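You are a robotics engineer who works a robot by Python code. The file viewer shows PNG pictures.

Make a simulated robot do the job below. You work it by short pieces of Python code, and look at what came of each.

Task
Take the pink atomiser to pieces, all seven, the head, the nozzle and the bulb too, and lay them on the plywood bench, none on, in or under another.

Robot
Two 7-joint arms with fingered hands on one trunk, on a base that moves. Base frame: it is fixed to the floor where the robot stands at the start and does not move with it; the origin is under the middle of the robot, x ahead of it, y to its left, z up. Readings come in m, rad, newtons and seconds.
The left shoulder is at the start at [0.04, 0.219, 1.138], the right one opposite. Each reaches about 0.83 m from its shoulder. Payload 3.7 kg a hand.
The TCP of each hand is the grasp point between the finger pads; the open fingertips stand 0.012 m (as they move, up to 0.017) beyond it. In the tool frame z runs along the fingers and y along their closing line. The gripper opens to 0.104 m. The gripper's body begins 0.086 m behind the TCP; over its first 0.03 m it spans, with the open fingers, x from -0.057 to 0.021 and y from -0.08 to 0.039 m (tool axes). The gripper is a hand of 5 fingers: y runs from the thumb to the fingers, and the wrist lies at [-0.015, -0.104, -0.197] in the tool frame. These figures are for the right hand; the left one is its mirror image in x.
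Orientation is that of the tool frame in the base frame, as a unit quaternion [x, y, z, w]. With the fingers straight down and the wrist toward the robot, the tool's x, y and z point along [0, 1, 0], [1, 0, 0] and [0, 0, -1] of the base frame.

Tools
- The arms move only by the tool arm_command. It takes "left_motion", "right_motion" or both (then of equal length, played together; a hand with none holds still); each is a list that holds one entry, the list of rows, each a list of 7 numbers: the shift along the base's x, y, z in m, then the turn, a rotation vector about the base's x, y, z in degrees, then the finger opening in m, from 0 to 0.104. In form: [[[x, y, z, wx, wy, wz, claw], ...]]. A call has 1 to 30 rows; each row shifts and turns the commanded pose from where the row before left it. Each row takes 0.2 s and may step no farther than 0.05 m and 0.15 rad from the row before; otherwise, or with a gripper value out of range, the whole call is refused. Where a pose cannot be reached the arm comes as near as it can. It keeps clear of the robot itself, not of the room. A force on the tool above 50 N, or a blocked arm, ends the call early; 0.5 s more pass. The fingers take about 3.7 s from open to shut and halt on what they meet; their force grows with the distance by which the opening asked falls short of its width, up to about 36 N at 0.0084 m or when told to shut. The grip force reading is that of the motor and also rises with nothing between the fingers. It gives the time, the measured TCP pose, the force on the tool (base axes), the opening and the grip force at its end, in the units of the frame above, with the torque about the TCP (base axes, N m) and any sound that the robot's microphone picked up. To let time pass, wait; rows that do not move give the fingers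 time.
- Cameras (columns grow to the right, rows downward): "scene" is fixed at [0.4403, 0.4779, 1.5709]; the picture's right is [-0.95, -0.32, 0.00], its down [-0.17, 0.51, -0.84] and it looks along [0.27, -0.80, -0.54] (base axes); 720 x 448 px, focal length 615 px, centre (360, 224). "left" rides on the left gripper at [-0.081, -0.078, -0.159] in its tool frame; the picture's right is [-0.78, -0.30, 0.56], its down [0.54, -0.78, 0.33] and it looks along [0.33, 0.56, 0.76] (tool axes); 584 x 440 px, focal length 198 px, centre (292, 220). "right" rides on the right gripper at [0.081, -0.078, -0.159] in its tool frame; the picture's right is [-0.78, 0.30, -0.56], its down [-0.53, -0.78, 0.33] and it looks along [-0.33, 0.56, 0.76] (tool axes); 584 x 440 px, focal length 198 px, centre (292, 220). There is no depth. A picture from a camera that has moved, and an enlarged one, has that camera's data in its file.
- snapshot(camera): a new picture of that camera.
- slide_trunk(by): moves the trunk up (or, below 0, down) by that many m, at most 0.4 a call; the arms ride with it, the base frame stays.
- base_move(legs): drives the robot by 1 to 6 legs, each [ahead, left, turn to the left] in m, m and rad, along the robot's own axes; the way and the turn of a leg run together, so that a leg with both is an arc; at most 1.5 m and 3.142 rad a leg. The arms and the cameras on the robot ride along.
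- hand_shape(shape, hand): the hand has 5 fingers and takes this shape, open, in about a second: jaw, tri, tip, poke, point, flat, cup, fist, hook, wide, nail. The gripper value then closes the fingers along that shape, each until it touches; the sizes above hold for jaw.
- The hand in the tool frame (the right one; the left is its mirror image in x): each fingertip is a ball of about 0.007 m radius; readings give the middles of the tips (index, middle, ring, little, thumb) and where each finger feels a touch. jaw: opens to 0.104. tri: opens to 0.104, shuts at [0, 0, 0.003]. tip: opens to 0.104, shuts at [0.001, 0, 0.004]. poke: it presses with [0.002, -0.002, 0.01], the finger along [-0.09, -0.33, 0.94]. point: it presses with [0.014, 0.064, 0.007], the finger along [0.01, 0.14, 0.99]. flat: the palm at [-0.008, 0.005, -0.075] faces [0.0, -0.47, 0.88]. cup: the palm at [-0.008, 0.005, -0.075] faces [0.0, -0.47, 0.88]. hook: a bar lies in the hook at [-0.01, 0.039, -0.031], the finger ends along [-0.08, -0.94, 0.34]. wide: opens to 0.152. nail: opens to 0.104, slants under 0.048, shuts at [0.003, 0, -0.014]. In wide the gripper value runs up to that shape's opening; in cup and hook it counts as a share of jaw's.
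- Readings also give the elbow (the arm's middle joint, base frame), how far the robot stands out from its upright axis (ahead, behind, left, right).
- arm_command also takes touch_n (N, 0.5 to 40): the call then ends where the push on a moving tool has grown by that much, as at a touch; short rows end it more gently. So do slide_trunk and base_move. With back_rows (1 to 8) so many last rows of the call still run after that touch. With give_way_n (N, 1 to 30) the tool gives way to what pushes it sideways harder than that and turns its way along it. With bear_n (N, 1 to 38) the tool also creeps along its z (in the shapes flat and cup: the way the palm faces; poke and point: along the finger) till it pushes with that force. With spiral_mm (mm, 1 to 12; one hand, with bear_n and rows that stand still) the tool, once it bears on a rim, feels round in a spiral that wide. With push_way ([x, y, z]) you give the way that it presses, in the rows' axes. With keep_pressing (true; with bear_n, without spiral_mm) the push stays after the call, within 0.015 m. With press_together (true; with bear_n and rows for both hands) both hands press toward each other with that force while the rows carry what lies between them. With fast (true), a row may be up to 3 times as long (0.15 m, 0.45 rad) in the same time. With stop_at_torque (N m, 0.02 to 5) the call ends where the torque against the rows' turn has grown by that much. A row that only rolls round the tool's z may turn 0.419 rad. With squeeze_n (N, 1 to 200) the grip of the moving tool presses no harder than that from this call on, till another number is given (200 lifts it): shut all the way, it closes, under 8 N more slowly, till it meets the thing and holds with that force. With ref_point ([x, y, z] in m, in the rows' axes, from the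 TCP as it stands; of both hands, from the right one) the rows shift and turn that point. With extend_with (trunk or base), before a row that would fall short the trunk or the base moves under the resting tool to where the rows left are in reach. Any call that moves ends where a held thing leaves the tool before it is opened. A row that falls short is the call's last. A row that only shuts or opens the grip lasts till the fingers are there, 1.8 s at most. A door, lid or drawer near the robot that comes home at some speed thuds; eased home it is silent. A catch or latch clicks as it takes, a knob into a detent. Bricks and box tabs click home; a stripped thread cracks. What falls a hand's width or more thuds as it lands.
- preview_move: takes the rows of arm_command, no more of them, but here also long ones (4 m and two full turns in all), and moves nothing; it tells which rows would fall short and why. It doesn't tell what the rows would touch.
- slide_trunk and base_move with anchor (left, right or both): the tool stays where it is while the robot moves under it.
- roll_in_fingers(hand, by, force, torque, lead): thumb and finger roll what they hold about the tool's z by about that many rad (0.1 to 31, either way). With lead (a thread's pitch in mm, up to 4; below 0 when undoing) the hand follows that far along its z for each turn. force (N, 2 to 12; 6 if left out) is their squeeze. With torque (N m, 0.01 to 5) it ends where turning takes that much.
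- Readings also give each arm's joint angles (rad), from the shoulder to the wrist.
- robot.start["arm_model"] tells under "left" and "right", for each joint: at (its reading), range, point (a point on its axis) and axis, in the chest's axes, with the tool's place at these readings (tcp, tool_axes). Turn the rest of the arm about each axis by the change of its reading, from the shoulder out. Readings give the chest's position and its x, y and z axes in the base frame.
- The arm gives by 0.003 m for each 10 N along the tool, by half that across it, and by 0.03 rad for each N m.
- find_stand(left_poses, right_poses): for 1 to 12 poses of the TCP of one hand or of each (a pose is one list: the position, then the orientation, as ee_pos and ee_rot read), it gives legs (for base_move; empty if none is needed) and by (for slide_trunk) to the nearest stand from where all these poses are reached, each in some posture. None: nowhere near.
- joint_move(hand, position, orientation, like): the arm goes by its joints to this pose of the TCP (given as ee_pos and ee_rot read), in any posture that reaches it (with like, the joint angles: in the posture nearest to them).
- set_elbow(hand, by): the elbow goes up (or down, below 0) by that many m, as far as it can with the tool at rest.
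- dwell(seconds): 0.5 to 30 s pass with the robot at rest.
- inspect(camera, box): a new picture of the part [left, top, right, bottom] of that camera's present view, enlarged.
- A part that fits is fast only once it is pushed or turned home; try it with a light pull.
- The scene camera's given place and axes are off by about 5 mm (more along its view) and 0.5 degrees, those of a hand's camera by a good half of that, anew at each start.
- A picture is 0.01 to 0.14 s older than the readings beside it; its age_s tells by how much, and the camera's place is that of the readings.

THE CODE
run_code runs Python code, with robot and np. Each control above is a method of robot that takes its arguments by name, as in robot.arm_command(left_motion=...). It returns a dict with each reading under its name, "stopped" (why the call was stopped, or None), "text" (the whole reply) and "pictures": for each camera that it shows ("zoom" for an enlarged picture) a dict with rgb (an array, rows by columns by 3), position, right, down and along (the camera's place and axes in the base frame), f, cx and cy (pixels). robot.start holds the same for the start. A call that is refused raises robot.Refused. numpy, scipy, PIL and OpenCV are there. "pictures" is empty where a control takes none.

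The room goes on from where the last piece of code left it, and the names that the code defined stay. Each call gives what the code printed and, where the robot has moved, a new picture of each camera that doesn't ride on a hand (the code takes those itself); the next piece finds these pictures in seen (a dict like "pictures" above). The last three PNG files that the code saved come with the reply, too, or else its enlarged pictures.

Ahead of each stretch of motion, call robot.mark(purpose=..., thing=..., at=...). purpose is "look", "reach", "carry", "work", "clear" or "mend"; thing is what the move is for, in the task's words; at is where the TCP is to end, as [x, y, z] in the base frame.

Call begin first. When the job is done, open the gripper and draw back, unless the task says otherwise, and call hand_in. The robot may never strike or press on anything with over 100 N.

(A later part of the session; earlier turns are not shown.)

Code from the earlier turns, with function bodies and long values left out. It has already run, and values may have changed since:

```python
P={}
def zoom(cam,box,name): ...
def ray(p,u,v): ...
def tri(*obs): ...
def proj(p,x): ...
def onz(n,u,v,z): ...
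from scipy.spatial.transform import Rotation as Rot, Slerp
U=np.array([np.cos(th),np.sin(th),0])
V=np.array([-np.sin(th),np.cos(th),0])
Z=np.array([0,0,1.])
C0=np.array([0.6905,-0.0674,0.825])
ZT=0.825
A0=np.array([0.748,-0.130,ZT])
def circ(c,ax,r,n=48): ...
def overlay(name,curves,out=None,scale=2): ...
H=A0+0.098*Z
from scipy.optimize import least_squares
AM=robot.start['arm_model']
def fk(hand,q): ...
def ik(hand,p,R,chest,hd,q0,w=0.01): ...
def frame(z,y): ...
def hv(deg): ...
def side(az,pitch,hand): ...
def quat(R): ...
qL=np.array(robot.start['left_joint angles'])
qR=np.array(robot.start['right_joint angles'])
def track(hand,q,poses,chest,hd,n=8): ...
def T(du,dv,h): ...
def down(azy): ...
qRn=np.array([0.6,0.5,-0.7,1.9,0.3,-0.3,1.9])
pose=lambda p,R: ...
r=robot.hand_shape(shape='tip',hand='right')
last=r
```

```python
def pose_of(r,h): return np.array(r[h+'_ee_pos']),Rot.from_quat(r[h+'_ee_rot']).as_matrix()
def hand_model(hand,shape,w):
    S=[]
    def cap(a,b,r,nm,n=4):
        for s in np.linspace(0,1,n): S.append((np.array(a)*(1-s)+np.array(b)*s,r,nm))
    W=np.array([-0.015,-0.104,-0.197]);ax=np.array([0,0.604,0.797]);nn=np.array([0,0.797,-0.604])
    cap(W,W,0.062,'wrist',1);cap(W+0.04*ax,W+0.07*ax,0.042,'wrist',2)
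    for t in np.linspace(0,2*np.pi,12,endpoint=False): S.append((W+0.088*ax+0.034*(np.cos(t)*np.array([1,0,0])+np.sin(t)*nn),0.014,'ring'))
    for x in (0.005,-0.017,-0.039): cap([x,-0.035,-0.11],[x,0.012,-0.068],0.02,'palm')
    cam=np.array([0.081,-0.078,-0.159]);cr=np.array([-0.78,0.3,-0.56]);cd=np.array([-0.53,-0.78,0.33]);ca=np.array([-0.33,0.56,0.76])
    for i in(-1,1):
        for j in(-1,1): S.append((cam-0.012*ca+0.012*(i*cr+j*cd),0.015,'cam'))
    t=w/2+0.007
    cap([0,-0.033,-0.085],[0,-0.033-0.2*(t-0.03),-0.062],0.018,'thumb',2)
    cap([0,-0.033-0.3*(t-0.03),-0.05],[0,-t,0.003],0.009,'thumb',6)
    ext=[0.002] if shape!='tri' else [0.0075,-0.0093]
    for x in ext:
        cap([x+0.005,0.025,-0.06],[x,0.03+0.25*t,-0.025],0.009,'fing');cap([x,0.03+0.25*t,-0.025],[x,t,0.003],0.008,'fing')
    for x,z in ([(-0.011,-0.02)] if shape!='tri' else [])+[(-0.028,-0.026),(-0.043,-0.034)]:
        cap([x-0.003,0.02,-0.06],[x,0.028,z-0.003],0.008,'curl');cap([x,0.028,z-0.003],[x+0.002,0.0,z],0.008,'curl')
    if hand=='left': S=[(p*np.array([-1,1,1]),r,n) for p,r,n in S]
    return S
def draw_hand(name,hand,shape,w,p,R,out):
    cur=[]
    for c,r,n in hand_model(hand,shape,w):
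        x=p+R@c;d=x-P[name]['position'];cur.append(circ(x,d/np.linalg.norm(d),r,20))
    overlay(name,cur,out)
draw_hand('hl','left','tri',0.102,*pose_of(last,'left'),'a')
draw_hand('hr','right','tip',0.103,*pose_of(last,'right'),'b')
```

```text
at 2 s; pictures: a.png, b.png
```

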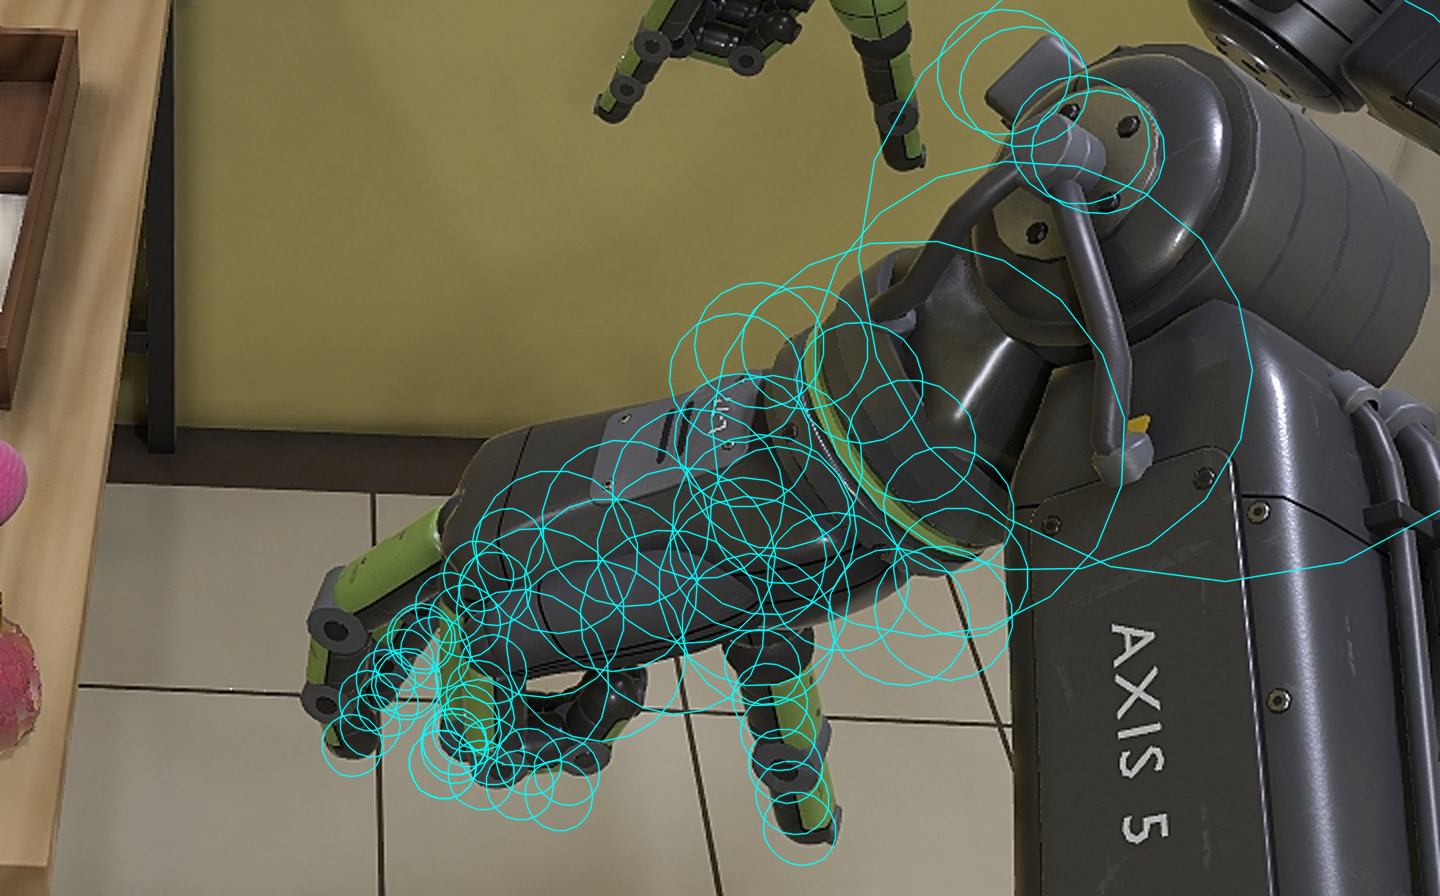

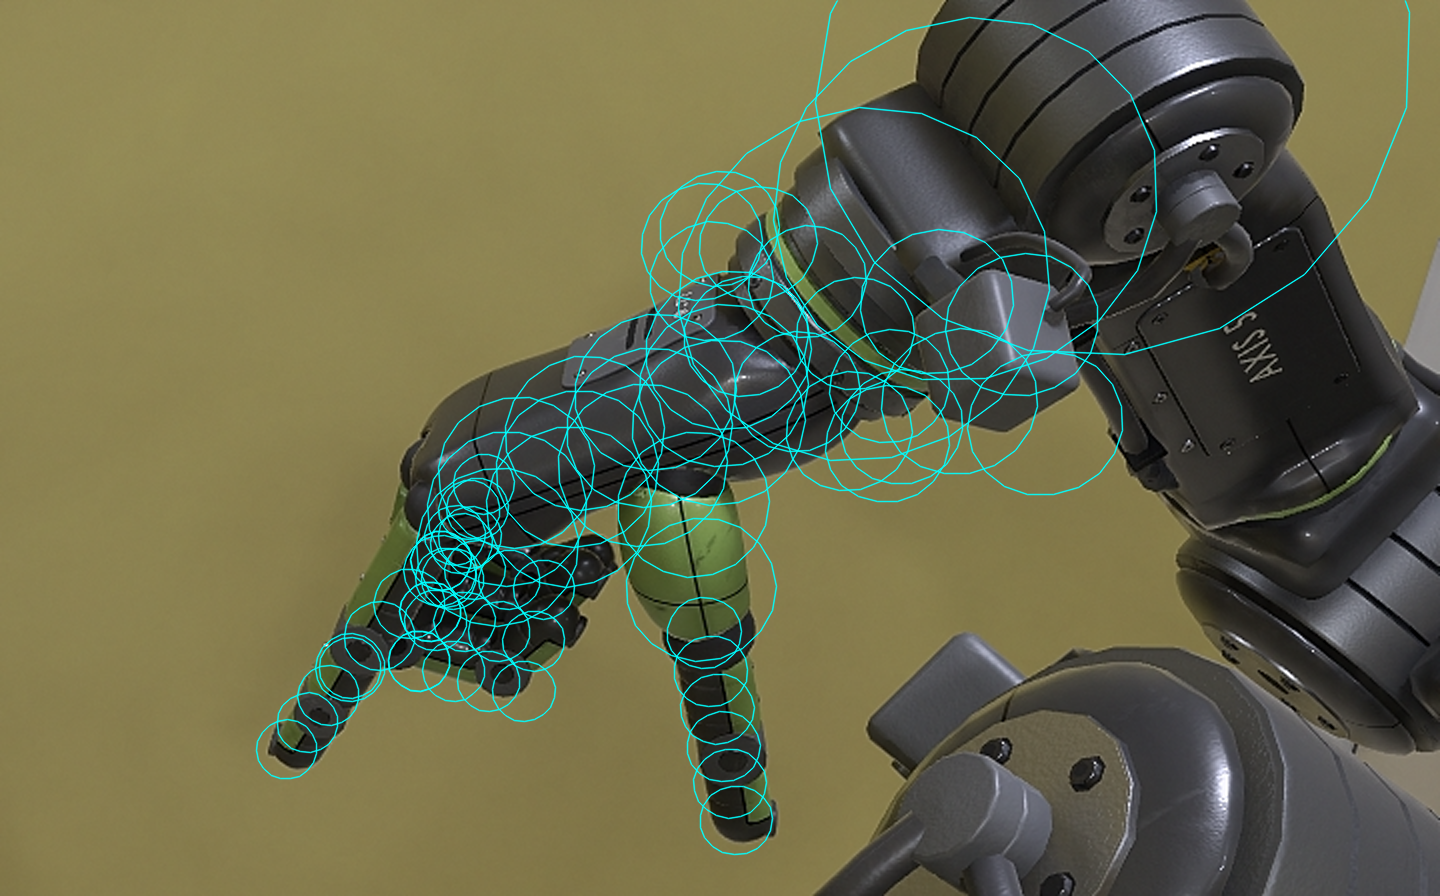

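```python
_hm=hand_model
def hand_model(hand,shape,w):
    S=[]
    for p,r,n in _hm('right',shape,w):
        if n=='ring': p=p-0.009*np.array([0,0.604,0.797])
        if n=='palm': p=p+np.array([0,0.006,-0.003])
        S.append((p,r,n))
    if shape=='tri': S+=[(np.array([-0.012,0.04+0.4*(w/2+0.007),-0.034]),0.01,'fing'),(np.array([-0.013,0.045,-0.05]),0.01,'fing')]
    if hand=='left': S=[(p*np.array([-1,1,1]),r,n) for p,r,n in S]
    return S
def world(hand,shape,w,p,R):
    S=hand_model(hand,shape,w);return np.array([p+R@s[0] for s in S]),np.array([s[1] for s in S]),[s[2] for s in S]
def clear(a,b,skip=()):
    D=np.linalg.norm(a[0][:,None]-b[0][None],axis=2)-a[1][:,None]-b[1][None]
    for i,n in enumerate(a[2]):
        if n in skip: D[i]=9
    i,j=np.unravel_index(D.argmin(),D.shape);return '%.3f %s/%s'%(D[i,j],a[2][i],b[2][j])
def tclear(a):
    u=(a[0]-C0)@U;v=(a[0]-C0)@V;h=a[0][:,2]-ZT
    d=np.sqrt(np.minimum(u,0)**2+np.maximum(v,0)**2+np.maximum(h,0)**2)-a[1];i=d.argmin();return '%.3f %s'%(d[i],a[2][i])
for az in (15,0,-20,-45,-75):
  for pt in (30,40):
    L=world('left','tri',0.06,T(0,0,0.031),side(az,pt,'left'))
    s='az %d pt %d table %s |'%(az,pt,tclear(L))
    for nm,p,a in [('bulb',T(0,-0.022,0.101),15),('noz',T(0,0.035,0.101),15),('c15',T(0,0,0.073),15),('c45',T(0,0,0.073),45),('c75',T(0,0,0.073),75),('c105',T(0,0,0.073),105)]:
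        s+=' %s %s;'%(nm,clear(L,world('right','tip',0.03,p,down(a)),skip=('fing','thumb','curl')))
    print(s)
```

```text
az 15 pt 30 table 0.009 curl | bulb 0.004 cam/ring; noz 0.020 palm/thumb; c15 0.012 palm/thumb; c45 -0.006 cam/wrist; c75 0.013 cam/wrist; c105 0.005 cam/cam;
az 15 pt 40 table 0.014 fing | bulb -0.011 cam/ring; noz 0.009 palm/thumb; c15 0.002 cam/ring; c45 -0.022 cam/wrist; c75 -0.015 cam/wrist; c105 0.002 cam/cam;
az 0 pt 30 table 0.005 curl | bulb 0.005 cam/ring; noz 0.012 palm/thumb; c15 0.002 cam/wrist; c45 -0.001 cam/wrist; c75 0.005 cam/cam; c105 0.017 cam/cam;
az 0 pt 40 table 0.014 fing | bulb -0.022 cam/ring; noz -0.000 palm/thumb; c15 -0.009 cam/wrist; c45 -0.026 cam/wrist; c75 0.002 cam/wrist; c105 0.007 cam/cam;
az -20 pt 30 table 0.004 curl | bulb 0.017 cam/ring; noz 0.005 palm/thumb; c15 -0.006 cam/wrist; c45 0.015 cam/cam; c75 0.008 cam/cam; c105 0.015 palm/fing;
az -20 pt 40 table 0.014 curl | bulb -0.014 cam/ring; noz -0.007 palm/thumb; c15 -0.025 cam/wrist; c45 -0.010 cam/wrist; c75 0.004 cam/cam; c105 0.005 palm/fing;
az -45 pt 30 table 0.004 curl | bulb 0.035 cam/cam; noz 0.007 palm/thumb; c15 0.013 cam/wrist; c45 0.005 cam/cam; c75 0.017 palm/fing; c105 0.008 palm/fing;
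az -45 pt 40 table 0.013 curl | bulb 0.009 cam/ring; noz -0.012 cam/ring; c15 -0.015 cam/wrist; c45 0.002 cam/cam; c75 0.008 palm/fing; c105 -0.003 palm/fing;
az -75 pt 30 table 0.004 curl | bulb 0.036 cam/cam; noz 0.007 palm/fing; c15 0.005 cam/cam; c45 0.017 palm/fing; c75 0.008 palm/fing; c105 0.011 palm/fing;
az -75 pt 40 table 0.013 curl | bulb 0.018 cam/cam; noz -0.010 cam/ring; c15 0.002 cam/cam; c45 0.008 palm/fing; c75 -0.003 palm/fing; c105 -0.001 palm/fing;
at 2 s; pictures: none, as the robot has not moved
```

```python
zoom('right',[203,128,238,165],'rb');zoom('left',[373,120,408,155],'lb');zoom('scene',[270,350,322,405],'sb')
prof=[(0.0,0.02),(0.008,0.026),(0.017,0.029),(0.026,0.030),(0.035,0.029),(0.044,0.025),(0.052,0.018),(0.060,0.0135),(0.078,0.0135)]
ims=[]
for n in ('rb','lb','sb'):
    overlay(n,[circ(T(0,0,h),Z,r) for h,r in prof],n+'_o')
```

```text
rb 11.89 times; it has an f, cx and cy of its own (440, 584, 3) 2352.9 1142.3 1094.1
lb 12.57 times; it has an f, cx and cy of its own (440, 584, 3) 2487.3 -946.3 1257.1
sb 8.15 times; it has an f, cx and cy of its own (448, 720, 3) 5013.0 881.3 -1026.3
at 2 s; pictures: rb_o.png, lb_o.png, sb_o.png
```

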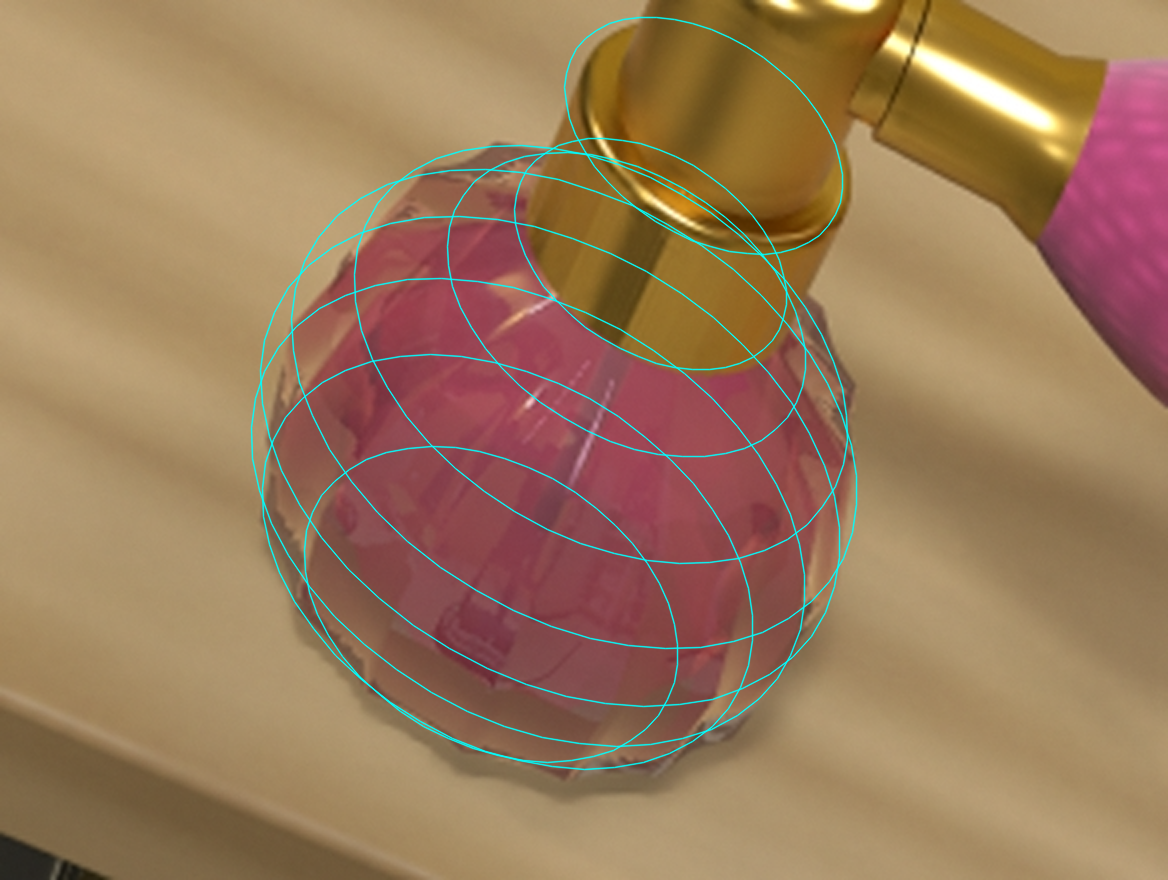

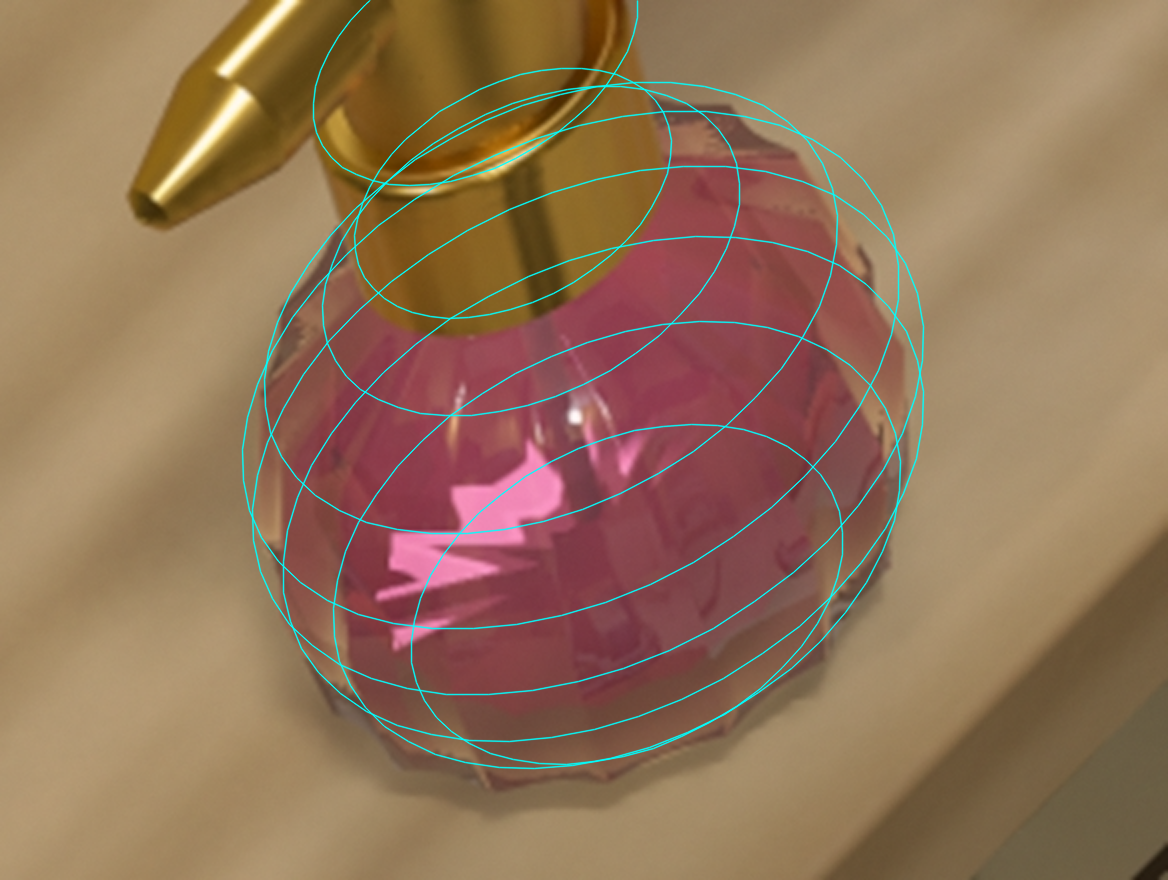

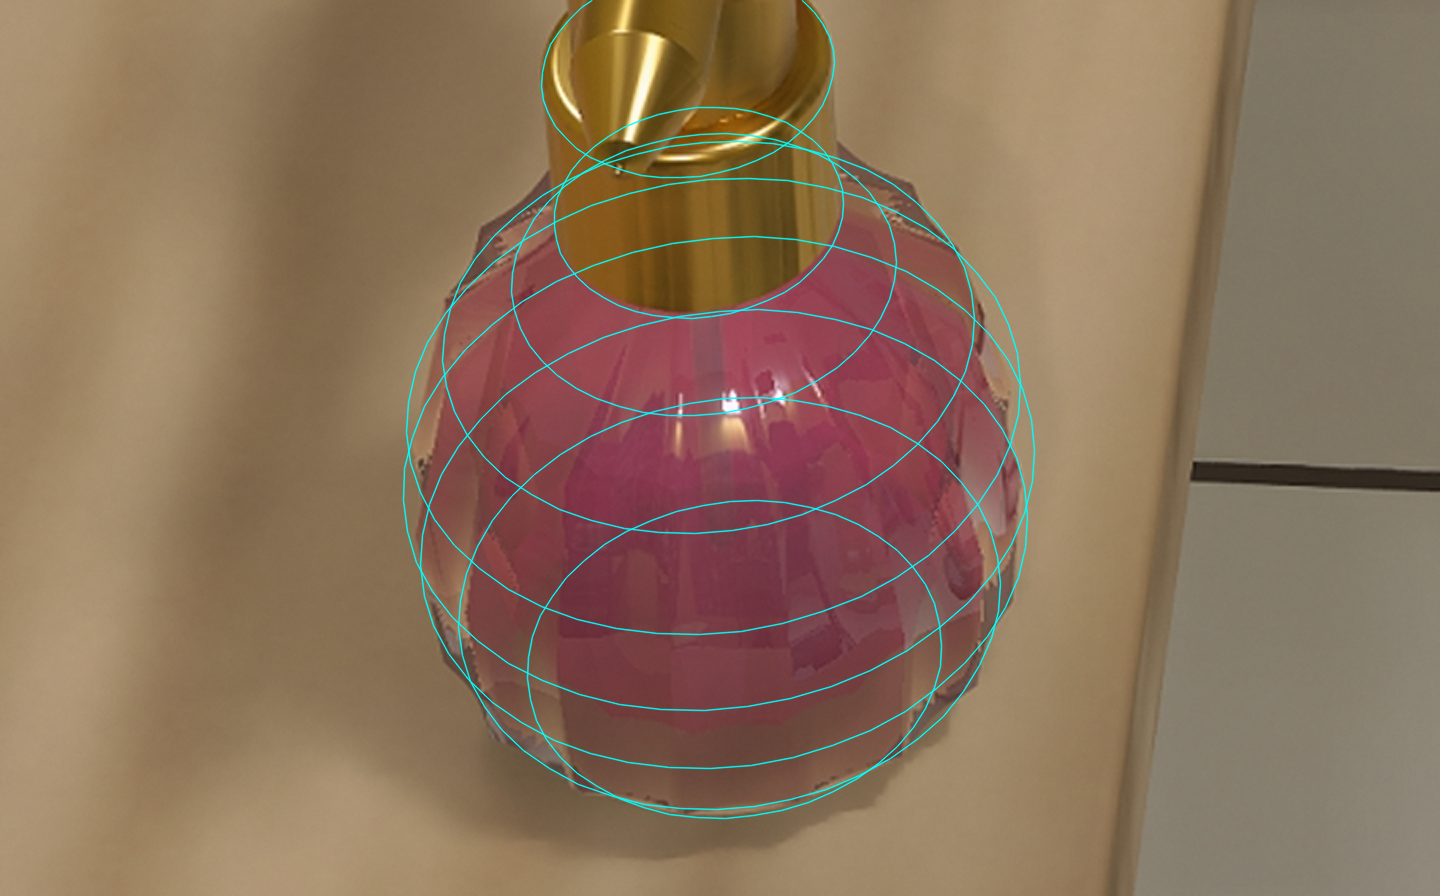

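```python
def hold(az,pt,rl):
    R=side(az,pt,'left');return Rot.from_rotvec(hv(az)*np.radians(rl)).as_matrix()@R   # rl>0: thumb side lower
def mind(a,b,skip=()):
    return float(clear(a,b,skip).split()[0])
def tilt(R,ax,deg): return Rot.from_rotvec(np.array(ax)*np.radians(deg)).as_matrix()@R
for az in (20,10,-20,-45,-70):
  for pt,rl in ((20,0),(20,8),(27,8),(27,15)):
    R=hold(az,pt,rl);p=T(0,0,0.030)-0.003*R[:,2]
    L=world('left','tri',0.057,p,R)
    s='az %d pt %d rl %d table %s |'%(az,pt,rl,tclear(L))
    sk=('fing','thumb','curl')
    s+=' bulb %.3f noz %.3f | collar'%(mind(L,world('right','tip',0.02,T(0,-0.022,0.101),down(15)),sk),mind(L,world('right','tip',0.015,T(0,0.03,0.101),down(15)),sk))
    for a in (-15,0,15,30,45,60,75,90,105,120,135): s+=' %d:%d'%(a,1000*mind(L,world('right','tip',0.03,T(0,0,0.074),down(a)),sk))
    print(s)
```

```text
az 20 pt 20 rl 0 table 0.002 curl | bulb 0.033 noz 0.040 | collar -15:22 0:21 15:21 30:23 45:21 60:27 75:38 90:23 105:27 120:35 135:30
az 20 pt 20 rl 8 table 0.003 curl | bulb 0.041 noz 0.040 | collar -15:22 0:19 15:19 30:21 45:25 60:30 75:35 90:41 105:38 120:35 135:30
az 20 pt 27 rl 8 table 0.008 curl | bulb 0.033 noz 0.033 | collar -15:17 0:14 15:14 30:16 45:20 60:20 75:28 90:33 105:20 120:29 135:25
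az 20 pt 27 rl 15 table 0.009 curl | bulb 0.030 noz 0.034 | collar -15:17 0:14 15:13 30:14 45:18 60:23 75:28 90:34 105:37 120:31 135:26
az 10 pt 20 rl 0 table 0.002 curl | bulb 0.034 noz 0.035 | collar -15:21 0:21 15:22 30:22 45:24 60:36 75:27 90:23 105:35 120:31 135:27
az 10 pt 20 rl 8 table 0.002 curl | bulb 0.045 noz 0.035 | collar -15:20 0:19 15:20 30:23 45:28 60:33 75:39 90:38 105:37 120:31 135:26
az 10 pt 27 rl 8 table 0.008 curl | bulb 0.032 noz 0.028 | collar -15:15 0:14 15:15 30:18 45:19 60:24 75:34 90:22 105:24 120:27 135:21
az 10 pt 27 rl 15 table 0.008 curl | bulb 0.035 noz 0.029 | collar -15:14 0:13 15:13 30:16 45:21 60:26 75:32 90:38 105:33 120:28 135:21
az -20 pt 20 rl 0 table -0.005 curl | bulb 0.051 noz 0.025 | collar -15:22 0:22 15:24 30:36 45:27 60:23 75:35 90:31 105:27 120:23 135:20
az -20 pt 20 rl 8 table -0.004 curl | bulb 0.057 noz 0.024 | collar -15:20 0:23 15:28 30:33 45:39 60:38 75:37 90:31 105:26 120:22 135:19
az -20 pt 27 rl 8 table 0.003 curl | bulb 0.040 noz 0.015 | collar -15:15 0:18 15:19 30:24 45:34 60:22 75:24 90:27 105:21 120:15 135:12
az -20 pt 27 rl 15 table 0.003 curl | bulb 0.047 noz 0.015 | collar -15:13 0:16 15:21 30:26 45:32 60:38 75:33 90:28 105:21 120:16 135:11
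az -45 pt 20 rl 0 table -0.005 curl | bulb 0.053 noz 0.025 | collar -15:22 0:31 15:32 30:22 45:32 60:33 75:28 90:24 105:21 120:20 135:22
az -45 pt 20 rl 8 table -0.004 curl | bulb 0.066 noz 0.022 | collar -15:26 0:32 15:37 30:39 45:39 60:33 75:28 90:23 105:20 120:18 135:20
az -45 pt 27 rl 8 table 0.002 curl | bulb 0.059 noz 0.013 | collar -15:20 0:21 15:32 30:27 45:21 60:29 75:23 90:17 105:13 120:11 135:13
az -45 pt 27 rl 15 table 0.003 curl | bulb 0.057 noz 0.012 | collar -15:19 0:24 15:30 30:36 45:35 60:30 75:24 90:17 105:13 120:10 135:11
az -70 pt 20 rl 0 table -0.005 curl | bulb 0.062 noz 0.025 | collar -15:38 0:23 15:27 30:35 45:30 60:25 75:22 90:20 105:21 120:25 135:25
az -70 pt 20 rl 8 table -0.004 curl | bulb 0.068 noz 0.024 | collar -15:35 0:41 15:38 30:35 45:30 60:25 75:20 90:18 105:19 120:22 135:23
az -70 pt 27 rl 8 table 0.002 curl | bulb 0.051 noz 0.015 | collar -15:28 0:33 15:20 30:29 45:25 60:19 75:14 90:11 105:12 120:16 135:14
az -70 pt 27 rl 15 table 0.003 curl | bulb 0.061 noz 0.015 | collar -15:28 0:34 15:37 30:31 45:26 60:19 75:14 90:10 105:10 120:13 135:14
at 2 s; pictures: none, as the robot has not moved
```

```python
RH=hold(15,25,8);PH=T(0,0,0.030)-0.003*RH[:,2]
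rp=[('bulb',T(0,-0.022,0.101),down(15)),('lay',T(0.2,-0.1,0.02),down(15)),('noz',T(0,0.04,0.101),down(15)),('lay',T(0.2,0,0.012),down(40)),('head',T(0,0,0.1),down(75)),('col',T(0,0,0.074),down(60)),('col2',T(0,0,0.074),down(120)),('tube',T(0,0,0.17),down(75))]
for du,dv,hd,cz in [(-0.52,-0.15,15,1.138),(-0.52,-0.2,30,1.138),(-0.5,-0.25,40,1.138),(-0.56,-0.15,25,1.138)]:
    ch=T(du,dv,0);ch[2]=cz;print(ch,hd)
    track('left',qL,[('hold',PH,RH)],ch,np.radians(hd))
    track('right',qR,rp,ch,np.radians(hd))
print(robot.find_stand(left_poses=[pose(PH,RH)]*len(rp),right_poses=[pose(p,R) for _,p,R in rp])['text'])
```

```text
[ 0.2855 -0.4111  1.138 ] 15
   left hold [ 0.63  0.35 -1.23  1.79 -0.63 -1.97  2.75] err 0.000 max 0.001 elbow [ 0.42 -0.05  0.9 ] wrist [ 0.6  -0.29  0.91]
   right bulb [ 1.3  -0.12 -1.28  1.34 -2.55  1.65 -1.87] err 0.000 max 0.000 elbow [ 0.66 -0.48  1.06] wrist [ 0.66 -0.19  1.12]
   right lay [ 1.37 -0.35 -1.27  0.13 -2.35  0.81 -2.49] err 0.104 max 0.104 elbow [ 0.62 -0.42  1.09] wrist [ 0.85 -0.23  1.04]
   right noz [ 1.46 -0.3  -1.48  1.06 -2.35  1.49 -1.78] err 0.000 max 0.041 elbow [ 0.63 -0.43  1.11] wrist [ 0.64 -0.13  1.12]
   right lay [ 1.35 -0.37 -1.57  0.21 -1.88  0.6  -2.86] err 0.263 max 0.263 elbow [ 0.62 -0.41  1.08] wrist [ 0.82 -0.21  1.02]
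   right head [ 1.64  0.03 -1.73  1.24 -1.57  0.8  -2.94] err 0.000 max 0.174 elbow [ 0.68 -0.52  1.16] wrist [ 0.74 -0.23  1.12]
   right col [ 1.66  0.   -1.84  1.31 -1.82  0.79 -2.44] err 0.000 max 0.000 elbow [ 0.68 -0.51  1.16] wrist [ 0.71 -0.23  1.1 ]
   right col2 [ 1.86 -0.23 -2.54  0.91 -2.83 -0.85 -1.65] err 0.138 max 0.431 elbow [ 0.65 -0.46  1.21] wrist [ 0.8  -0.24  1.09]
   right tube [ 2.27 -0.21 -2.54  1.35 -2.83 -0.34 -0.88] err 0.120 max 0.120 elbow [ 0.6  -0.47  1.32] wrist [ 0.73 -0.26  1.18]
[ 0.2986 -0.4593  1.138 ] 30
   left hold [ 0.95  0.27 -1.6   1.67 -0.31 -1.87  2.97] err 0.000 max 0.000 elbow [ 0.41 -0.07  0.96] wrist [ 0.6  -0.29  0.91]
   right bulb [ 1.27  0.05 -1.23  1.43 -2.58  1.76 -1.76] err 0.000 max 0.000 elbow [ 0.7  -0.47  1.05] wrist [ 0.66 -0.19  1.12]
   right lay [ 1.32 -0.05 -1.18  0.43 -2.51  1.04 -2.29] err 0.000 max 0.000 elbow [ 0.69 -0.45  1.07] wrist [ 0.87 -0.22  1.04]
   right noz [ 1.32 -0.15 -1.24  1.14 -2.61  1.68 -1.78] err 0.000 max 0.000 elbow [ 0.67 -0.42  1.07] wrist [ 0.64 -0.13  1.12]
   right lay [ 1.35 -0.25 -1.09  0.13 -2.31  0.71 -2.85] err 0.140 max 0.140 elbow [ 0.65 -0.4   1.08] wrist [ 0.84 -0.18  1.03]
   right head [ 1.22  0.19 -1.1   1.4  -2.16  1.26 -2.87] err 0.000 max 0.055 elbow [ 0.72 -0.52  1.04] wrist [ 0.74 -0.23  1.12]
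   right col [ 1.18  0.17 -1.15  1.44 -2.38  1.31 -2.54] err 0.000 max 0.000 elbow [ 0.71 -0.51  1.03] wrist [ 0.71 -0.23  1.1 ]
   right col2 [ 2.    0.1  -2.43  1.58 -1.57  0.05 -2.97] err 0.417 max 0.417 elbow [ 0.71 -0.5   1.26] wrist [ 0.72 -0.27  1.07]
   right tube [ 1.75  0.25 -1.67  1.38 -1.63  0.95 -2.73] err 0.000 max 0.368 elbow [ 0.74 -0.53  1.19] wrist [ 0.74 -0.23  1.19]
[ 0.331  -0.5023  1.138 ] 40
   left hold [ 0.96  0.25 -1.62  1.66 -0.33 -1.71  2.93] err 0.000 max 0.000 elbow [ 0.38 -0.1   0.96] wrist [ 0.6  -0.29  0.91]
   right bulb [ 1.26  0.11 -1.21  1.47 -2.59  1.86 -1.65] err 0.000 max 0.000 elbow [ 0.74 -0.46  1.05] wrist [ 0.66 -0.19  1.12]
   right lay [ 1.25  0.21 -1.19  0.82 -2.57  1.24 -2.06] err 0.000 max 0.000 elbow [ 0.76 -0.49  1.05] wrist [ 0.87 -0.22  1.04]
   right noz [ 1.31 -0.09 -1.22  1.17 -2.62  1.77 -1.68] err 0.000 max 0.000 elbow [ 0.71 -0.41  1.07] wrist [ 0.64 -0.13  1.12]
   right lay [ 1.36 -0.16 -1.09  0.13 -2.35  0.79 -2.74] err 0.042 max 0.042 elbow [ 0.69 -0.4   1.08] wrist [ 0.86 -0.17  1.03]
   right head [ 1.23  0.3  -1.13  1.5  -2.22  1.28 -2.68] err 0.000 max 0.000 elbow [ 0.77 -0.52  1.04] wrist [ 0.74 -0.23  1.12]
   right col [ 1.18  0.26 -1.17  1.53 -2.42  1.36 -2.37] err 0.000 max 0.000 elbow [ 0.77 -0.51  1.03] wrist [ 0.71 -0.23  1.1 ]
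   right col2 [ 1.93  0.26 -2.3   1.6  -1.57  0.24 -2.97] err 0.337 max 0.337 elbow [ 0.77 -0.51  1.24] wrist [ 0.74 -0.26  1.08]
   right tube [ 1.8   0.35 -1.73  1.49 -1.71  0.96 -2.51] err 0.000 max 0.280 elbow [ 0.79 -0.52  1.21] wrist [ 0.74 -0.23  1.19]
[ 0.2469 -0.4216  1.138 ] 25
   left hold [ 0.96  0.17 -1.56  1.5  -0.29 -1.87  2.97] err 0.000 max 0.000 elbow [ 0.41 -0.07  0.96] wrist [ 0.6  -0.29  0.91]
   right bulb [ 1.28  0.07 -1.2   1.36 -2.57  1.66 -1.89] err 0.000 max 0.000 elbow [ 0.65 -0.48  1.05] wrist [ 0.66 -0.19  1.12]
   right lay [ 1.37 -0.16 -1.12  0.13 -2.45  0.81 -2.51] err 0.099 max 0.099 elbow [ 0.62 -0.41  1.09] wrist [ 0.85 -0.23  1.04]
   right noz [ 1.32 -0.13 -1.22  1.1  -2.59  1.59 -1.9 ] err 0.000 max 0.034 elbow [ 0.62 -0.42  1.07] wrist [ 0.64 -0.13  1.12]
   right lay [ 1.34 -0.24 -1.08  0.13 -2.26  0.63 -2.97] err 0.253 max 0.253 elbow [ 0.6  -0.39  1.08] wrist [ 0.82 -0.2   1.02]
   right head [ 1.63  0.24 -1.74  1.26 -1.58  0.81 -2.95] err 0.000 max 0.165 elbow [ 0.68 -0.52  1.16] wrist [ 0.74 -0.23  1.12]
   right col [ 1.65  0.21 -1.84  1.33 -1.83  0.8  -2.46] err 0.000 max 0.000 elbow [ 0.68 -0.51  1.16] wrist [ 0.71 -0.23  1.1 ]
   right col2 [ 1.82  0.   -2.54  0.92 -2.83 -0.85 -1.71] err 0.192 max 0.434 elbow [ 0.65 -0.46  1.2 ] wrist [ 0.81 -0.25  1.08]
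   right tube [ 2.19  0.08 -2.54  1.43 -2.83 -0.23 -1.04] err 0.231 max 0.231 elbow [ 0.62 -0.5   1.31] wrist [ 0.73 -0.28  1.16]
legs: [[0.45, -0.225, 0.0]]
by: 0.0
at 2 s; pictures: scene
```

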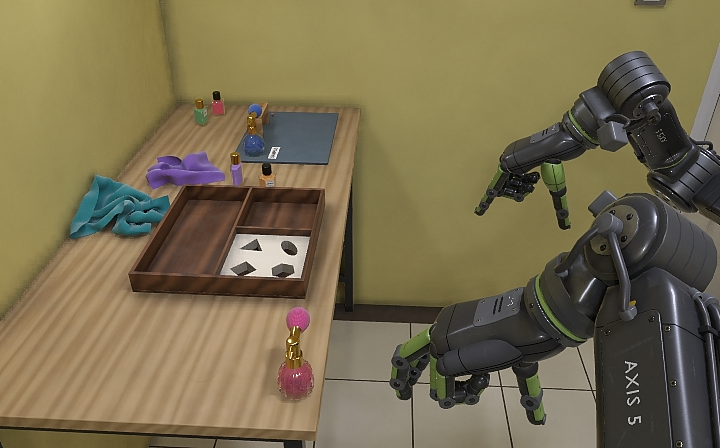

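```python
def margins(hand,q,poses,chest,hd,n=3):
    Rc=Rot.from_euler('z',hd).as_matrix();rg=np.array(AM[hand]['range'])
    p0,R0,_=fk(hand,q);p0=Rc@p0+chest;R0=Rc@R0;out=[]
    for nm,p,R in poses:
        sl=Slerp([0,1],Rot.from_matrix([R0,R]))
        for s in np.linspace(0,1,n+1)[1:]: q,e,pts=ik(hand,p0+(p-p0)*s,sl(s).as_matrix(),chest,hd,q)
        m=np.minimum(q-rg[:,0],rg[:,1]-q);out.append('%s %.2f(j%d)'%(nm,m.min()-10*e,m.argmin()+1));p0,R0=p,R
    return ' '.join(out)
rp=[('bulb',T(0,-0.022,0.101),down(15)),('lay',T(0.19,-0.1,0.02),down(15)),('noz',T(0,0.04,0.101),down(15)),('lay',T(0.19,-0.01,0.012),down(25)),('head',T(0,0,0.1),down(45)),('col',T(0,0,0.074),down(30)),('col2',T(0,0,0.074),down(80)),('tube',T(0,0,0.17),down(45))]
for du,dv,hd in [(-0.45,0,15),(-0.45,0,30),(-0.45,-0.08,15),(-0.45,-0.08,30),(-0.45,-0.15,35),(-0.42,-0.05,0),(-0.45,0.05,15)]:
    ch=T(du,dv,0);ch[2]=1.138;print(du,dv,hd,ch)
    print('   L',[margins('left',qL,[('az%d'%az,PH,hold(az,27,8))],ch,np.radians(hd),6) for az in (10,0,-15,-30)])
    print('   R',margins('right',qR,rp,ch,np.radians(hd)))
```

```text
-0.45 0 15 [ 0.3137 -0.248   1.138 ]
   L ['az10 0.03(j6)', 'az0 0.03(j6)', 'az-15 0.03(j6)', 'az-30 0.22(j7)']
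   R bulb 0.16(j6) lay 0.37(j5) noz 0.13(j6) lay 0.39(j5) head 0.51(j4) col 0.36(j5) col2 0.02(j7) tube 0.53(j4)
-0.45 0 30 [ 0.3137 -0.248   1.138 ]
   L ['az10 0.03(j6)', 'az0 0.06(j6)', 'az-15 0.13(j7)', 'az-30 0.31(j7)']
   R bulb 0.05(j6) lay 0.36(j5) noz 0.03(j6) lay 0.39(j5) head 0.29(j4) col 0.30(j4) col2 0.11(j7) tube 0.31(j4)
-0.45 -0.08 15 [ 0.3347 -0.3252  1.138 ]
   L ['az10 0.03(j6)', 'az0 0.04(j6)', 'az-15 0.11(j7)', 'az-30 0.23(j7)']
   R bulb 0.15(j6) lay 0.34(j5) noz 0.17(j6) lay 0.32(j2) head 0.49(j5) col 0.33(j5) col2 0.05(j7) tube 0.41(j6)
-0.45 -0.08 30 [ 0.3347 -0.3252  1.138 ]
   L ['az10 0.03(j6)', 'az0 0.03(j6)', 'az-15 0.20(j7)', 'az-30 0.38(j7)']
   R bulb 0.03(j6) lay 0.34(j5) noz 0.03(j6) lay 0.35(j5) head 0.42(j6) col 0.27(j6) col2 0.24(j7) tube 0.33(j6)
-0.45 -0.15 35 [ 0.3531 -0.3927  1.138 ]
   L ['az10 0.03(j6)', 'az0 0.13(j7)', 'az-15 0.28(j7)', 'az-30 0.48(j4)']
   R bulb 0.03(j6) lay 0.35(j5) noz 0.07(j6) lay 0.37(j5) head 0.41(j6) col 0.27(j6) col2 0.38(j7) tube 0.33(j6)
-0.42 -0.05 0 [ 0.3558 -0.2884  1.138 ]
   L ['az10 0.03(j6)', 'az0 0.03(j6)', 'az-15 0.03(j6)', 'az-30 0.13(j7)']
   R bulb 0.23(j6) lay 0.31(j2) noz 0.16(j2) lay 0.07(j2) head 0.43(j2) col 0.36(j5) col2 0.02(j7) tube 0.47(j2)
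-0.45 0.05 15 [ 0.3006 -0.1997  1.138 ]
   L ['az10 0.03(j6)', 'az0 0.03(j6)', 'az-15 0.03(j6)', 'az-30 0.19(j7)']
   R bulb 0.20(j6) lay 0.40(j5) noz 0.14(j6) lay 0.41(j5) head 0.44(j4) col 0.40(j5) col2 -0.27(j7) tube 0.46(j4)
at 2 s; pictures: none, as the robot has not moved
```

```python
tgt=T(-0.46,-0.05,0)[:2];a=np.radians(21)
M=np.array([[np.sin(a),-(1-np.cos(a))],[1-np.cos(a),np.sin(a)]])/a
leg=np.linalg.solve(M,tgt);print(tgt,leg)
robot.mark(purpose='reach',thing='pink atomiser bottle',at=[0.748,-0.130,0.855])
last=robot.base_move(legs=[[float(leg[0]),float(leg[1]),float(a)]]);print(last['text'])
def look(cam,x,size,name):
    p=robot.snapshot(camera=cam)['pictures'][cam];P[cam]=p
    c=proj(p,x);d=(np.array(x)-p['position'])@p['along'];h=size/2*p['f']/d
    Hh,Ww=p['rgb'].shape[:2];w=h*Ww/Hh
    c=np.clip(c,[w,h],[Ww-w,Hh-h])
    return zoom(cam,[int(max(0,c[0]-w)),int(max(0,c[1]-h)),int(min(Ww,c[0]+w)),int(min(Hh,c[1]+h))],name)
look('left',T(0,-0.02,0.07),0.16,'l3');look('right',T(0,-0.02,0.07),0.2,'r3')
```

```text
[ 0.3172 -0.2989] [ 0.2589 -0.3536]
t: 4.6
left_ee_pos: [0.7206, -0.0541, 1.1344]
left_ee_rot: [0.566, 0.824, 0.0, 0.0]
left_ft_force: [-0.6, 0.4, -0.2]
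left_ft_torque: [0.0, -0.03, 0.0]
left_gripper_width: 0.1019
left_grasp_force: 0.0
left_shape: tri
left_fingertips: [[-0.0075, 0.0587, 0.003], [0.0093, 0.0592, 0.0039], [0.0246, -0.0069, -0.0552], [0.0358, -0.0082, -0.062], [-0.0004, -0.0599, 0.003]]
left_joint angles: [1.829, 0.545, -1.211, 1.881, 1.293, -1.808, 1.246]
left_elbow: [0.4743, 0.1523, 1.2173]
right_ee_pos: [0.8451, -0.4037, 1.115]
right_ee_rot: [0.566, 0.824, -0.001, 0.002]
right_ft_force: [0.0, 0.8, -1.2]
right_ft_torque: [0.02, -0.02, 0.01]
right_gripper_width: 0.1042
right_grasp_force: 0.0
right_shape: tip
right_fingertips: [[-0.0002, 0.0585, 0.0022], [-0.0088, -0.0038, -0.0465], [-0.025, -0.0078, -0.0551], [-0.0359, -0.0081, -0.0598], [-0.0003, -0.0595, 0.0022]]
right_joint angles: [1.382, 0.99, -0.674, 1.993, -1.906, 1.868, -2.388]
right_elbow: [0.6951, -0.6691, 1.1185]
trunk travel left (down, up): [-0.375, 0.097]
robot x, y, heading: [0.3142, -0.305, 0.366]
stands out: [0.542, 0.36, 0.438, 0.556]
chest position: [0.3178, -0.3013, 1.138]
chest axes: [[0.9341, 0.3569, -0.0013], [-0.3569, 0.9341, -0.0004], [0.001, 0.0008, 1.0]]
l3 4.71 times; it has an f, cx and cy of its own (440, 584, 3) 931.8 -296.7 48.1
r3 3.03 times; it has an f, cx and cy of its own (440, 584, 3) 598.7 883.6 312.3
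at 5 s; pictures: scene, l3.png, r3.png
```

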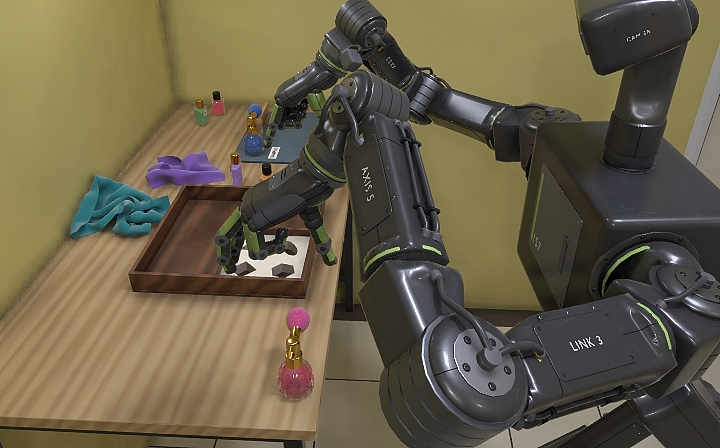

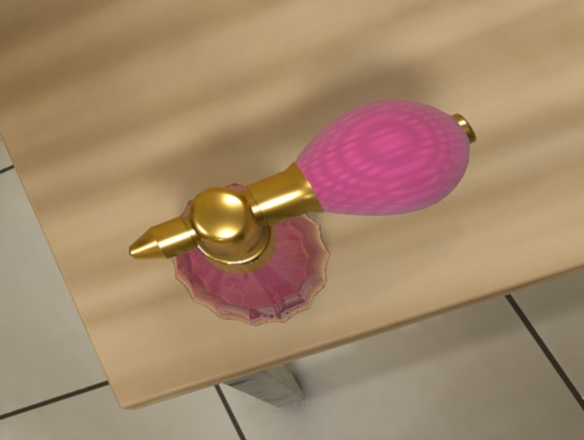

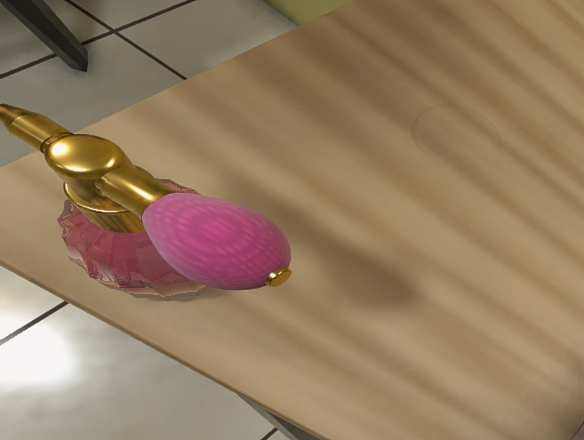

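```python
print('nozzle tip',tri(('l0',160,276),('r0',140,75),('s0',316,357),('l3',130,251)))
print('bulb end',tri(('l0',372,48),('r0',474,254),('l3',469,126),('r3',280,279)))
print('bulb end now',tri(('l3',469,126),('r3',280,279)))
print('corner',tri(('l2',218,236),('r2',211,201),('s3',332,328),('l3',122,405)))
def model(A=None):
    A=A0 if A is None else A;H=A+0.0975*Z
    return [circ(A+0.02*Z,Z,0.029),circ(A+0.06*Z,Z,0.0133),circ(A+0.078*Z,Z,0.0133),circ(A+0.103*Z,Z,0.0105),
 circ(H+0.012*V,V,0.006),circ(H+0.023*V,V,0.006),circ(H-0.0135*V,V,0.0072),circ(H-0.030*V,V,0.009),circ(H-0.058*V,V,0.018),[H+0.033*V,H-0.079*V]]
overlay('l3',model());overlay('r3',model())
def rows_path(p0,R0,way,w0,step=0.03,ang=0.12,ease=True):
    # way: list of (p,R,w); smooth path through them
    ps=[p0]+[w[0] for w in way];Rs=[R0]+[w[1] for w in way];ws=[w0]+[w[2] for w in way]
    c=[0]
    for i in range(len(way)):
        c.append(c[-1]+max(np.linalg.norm(ps[i+1]-ps[i])/step,Rot.from_matrix(Rs[i+1]@Rs[i].T).magnitude()/ang,0.3))
    from scipy.interpolate import PchipInterpolator
    f=PchipInterpolator(c,np.array(ps));sl=Slerp(c,Rot.from_matrix(Rs))
    n=int(np.ceil(c[-1]))+(1 if ease else 0);d=np.ones(n)
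    if ease and n>2: d[0]=0.55;d[-1]=0.45
    ss=np.minimum(np.cumsum(d)/d.sum()*c[-1],c[-1]);rows=[];poses=[];p,R=p0,R0
    for s in ss:
        pn=f(s);Rn=sl(s).as_matrix();k=min(np.searchsorted(c,s-1e-9),len(way))
        rows.append([float(x) for x in np.r_[pn-p,np.degrees(Rot.from_matrix(Rn@R.T).as_rotvec()),ws[k]]]);poses.append((pn,Rn));p,R=pn,Rn
    return rows,poses
def atom(A=None):
    A=A0 if A is None else A;H=A+0.0975*Z
    S=[(A+0.024*Z,0.03,'bottle'),(A+0.069*Z,0.015,'collar'),(A+0.088*Z,0.012,'head'),(A+0.099*Z,0.012,'head'),(H+0.017*V,0.007,'noz'),(H+0.027*V,0.006,'noz'),(H-0.02*V,0.0075,'fer'),(H-0.042*V,0.014,'bulb'),(H-0.059*V,0.019,'bulb')]
    return np.array([s[0] for s in S]),np.array([s[1] for s in S]),[s[2] for s in S]
RH=hold(-22,29,8);PH=T(0,0,0.029)-0.003*RH[:,2]
pre=PH-0.075*hv(-22)+0.025*Z
p0,R0=pose_of(last,'left')
rowsL,poses=rows_path(p0,R0,[(pre,RH,0.085)],0.085,step=0.025,ang=0.1)
for p,R in poses[-4:]+[(PH,RH)]:
    L=world('left','tri',0.085,p,R);print(p,clear(L,atom()),tclear(L))
rows2,_=rows_path(pre,RH,[(PH,RH,0.085)],0.085)
print(len(rowsL),robot.preview_move(left_motion=[rowsL+rows2])['text'])
track('left',np.array(last['left_joint angles']),[('pre',pre,RH),('hold',PH,RH)],np.array(last['chest position']),0.366)
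```

```text
nozzle tip (array([ 0.7417, -0.0987,  0.9221]), [0.0016, 0.0003, 0.0018, 0.0028])
bulb end (array([ 0.7728, -0.2059,  0.9191]), [0.0016, 0.0013, 0.0016, 0.0007])
bulb end now (array([ 0.7736, -0.2049,  0.9155]), [0.0005, 0.0005])
corner (array([ 0.6928, -0.0674,  0.8225]), [0.0019, 0.0002, 0.0027, 0.0034])
[ 0.6844 -0.0922  0.9283] 0.044 fing/noz 0.094 thumb
[ 0.6809 -0.0959  0.9088] 0.043 fing/noz 0.076 fing
[ 0.6775 -0.0995  0.8892] 0.049 fing/noz 0.056 fing
[ 0.676  -0.1011  0.8804] 0.054 thumb/bottle 0.046 fing
[ 0.7455 -0.1292  0.8554] 0.000 curl/bottle 0.003 curl
14 every row is in reach
left fingertips at the last pose, as now bent (base frame): [[0.774, -0.08, 0.87], [0.768, -0.075, 0.855], [0.688, -0.115, 0.86], [0.677, -0.111, 0.854], [0.726, -0.186, 0.847]]
   left pre [ 0.84  0.62 -1.72  2.34 -0.52 -1.75  2.75] err 0.000 max 0.007 elbow [0.4  0.15 0.96] wrist [ 0.47 -0.14  0.95]
   left hold [ 0.87  0.44 -1.67  2.06 -0.44 -1.64  2.77] err 0.000 max 0.000 elbow [0.44 0.11 0.95] wrist [ 0.54 -0.17  0.92]
at 5 s; pictures: scene, l3_o.png, r3_o.png
```

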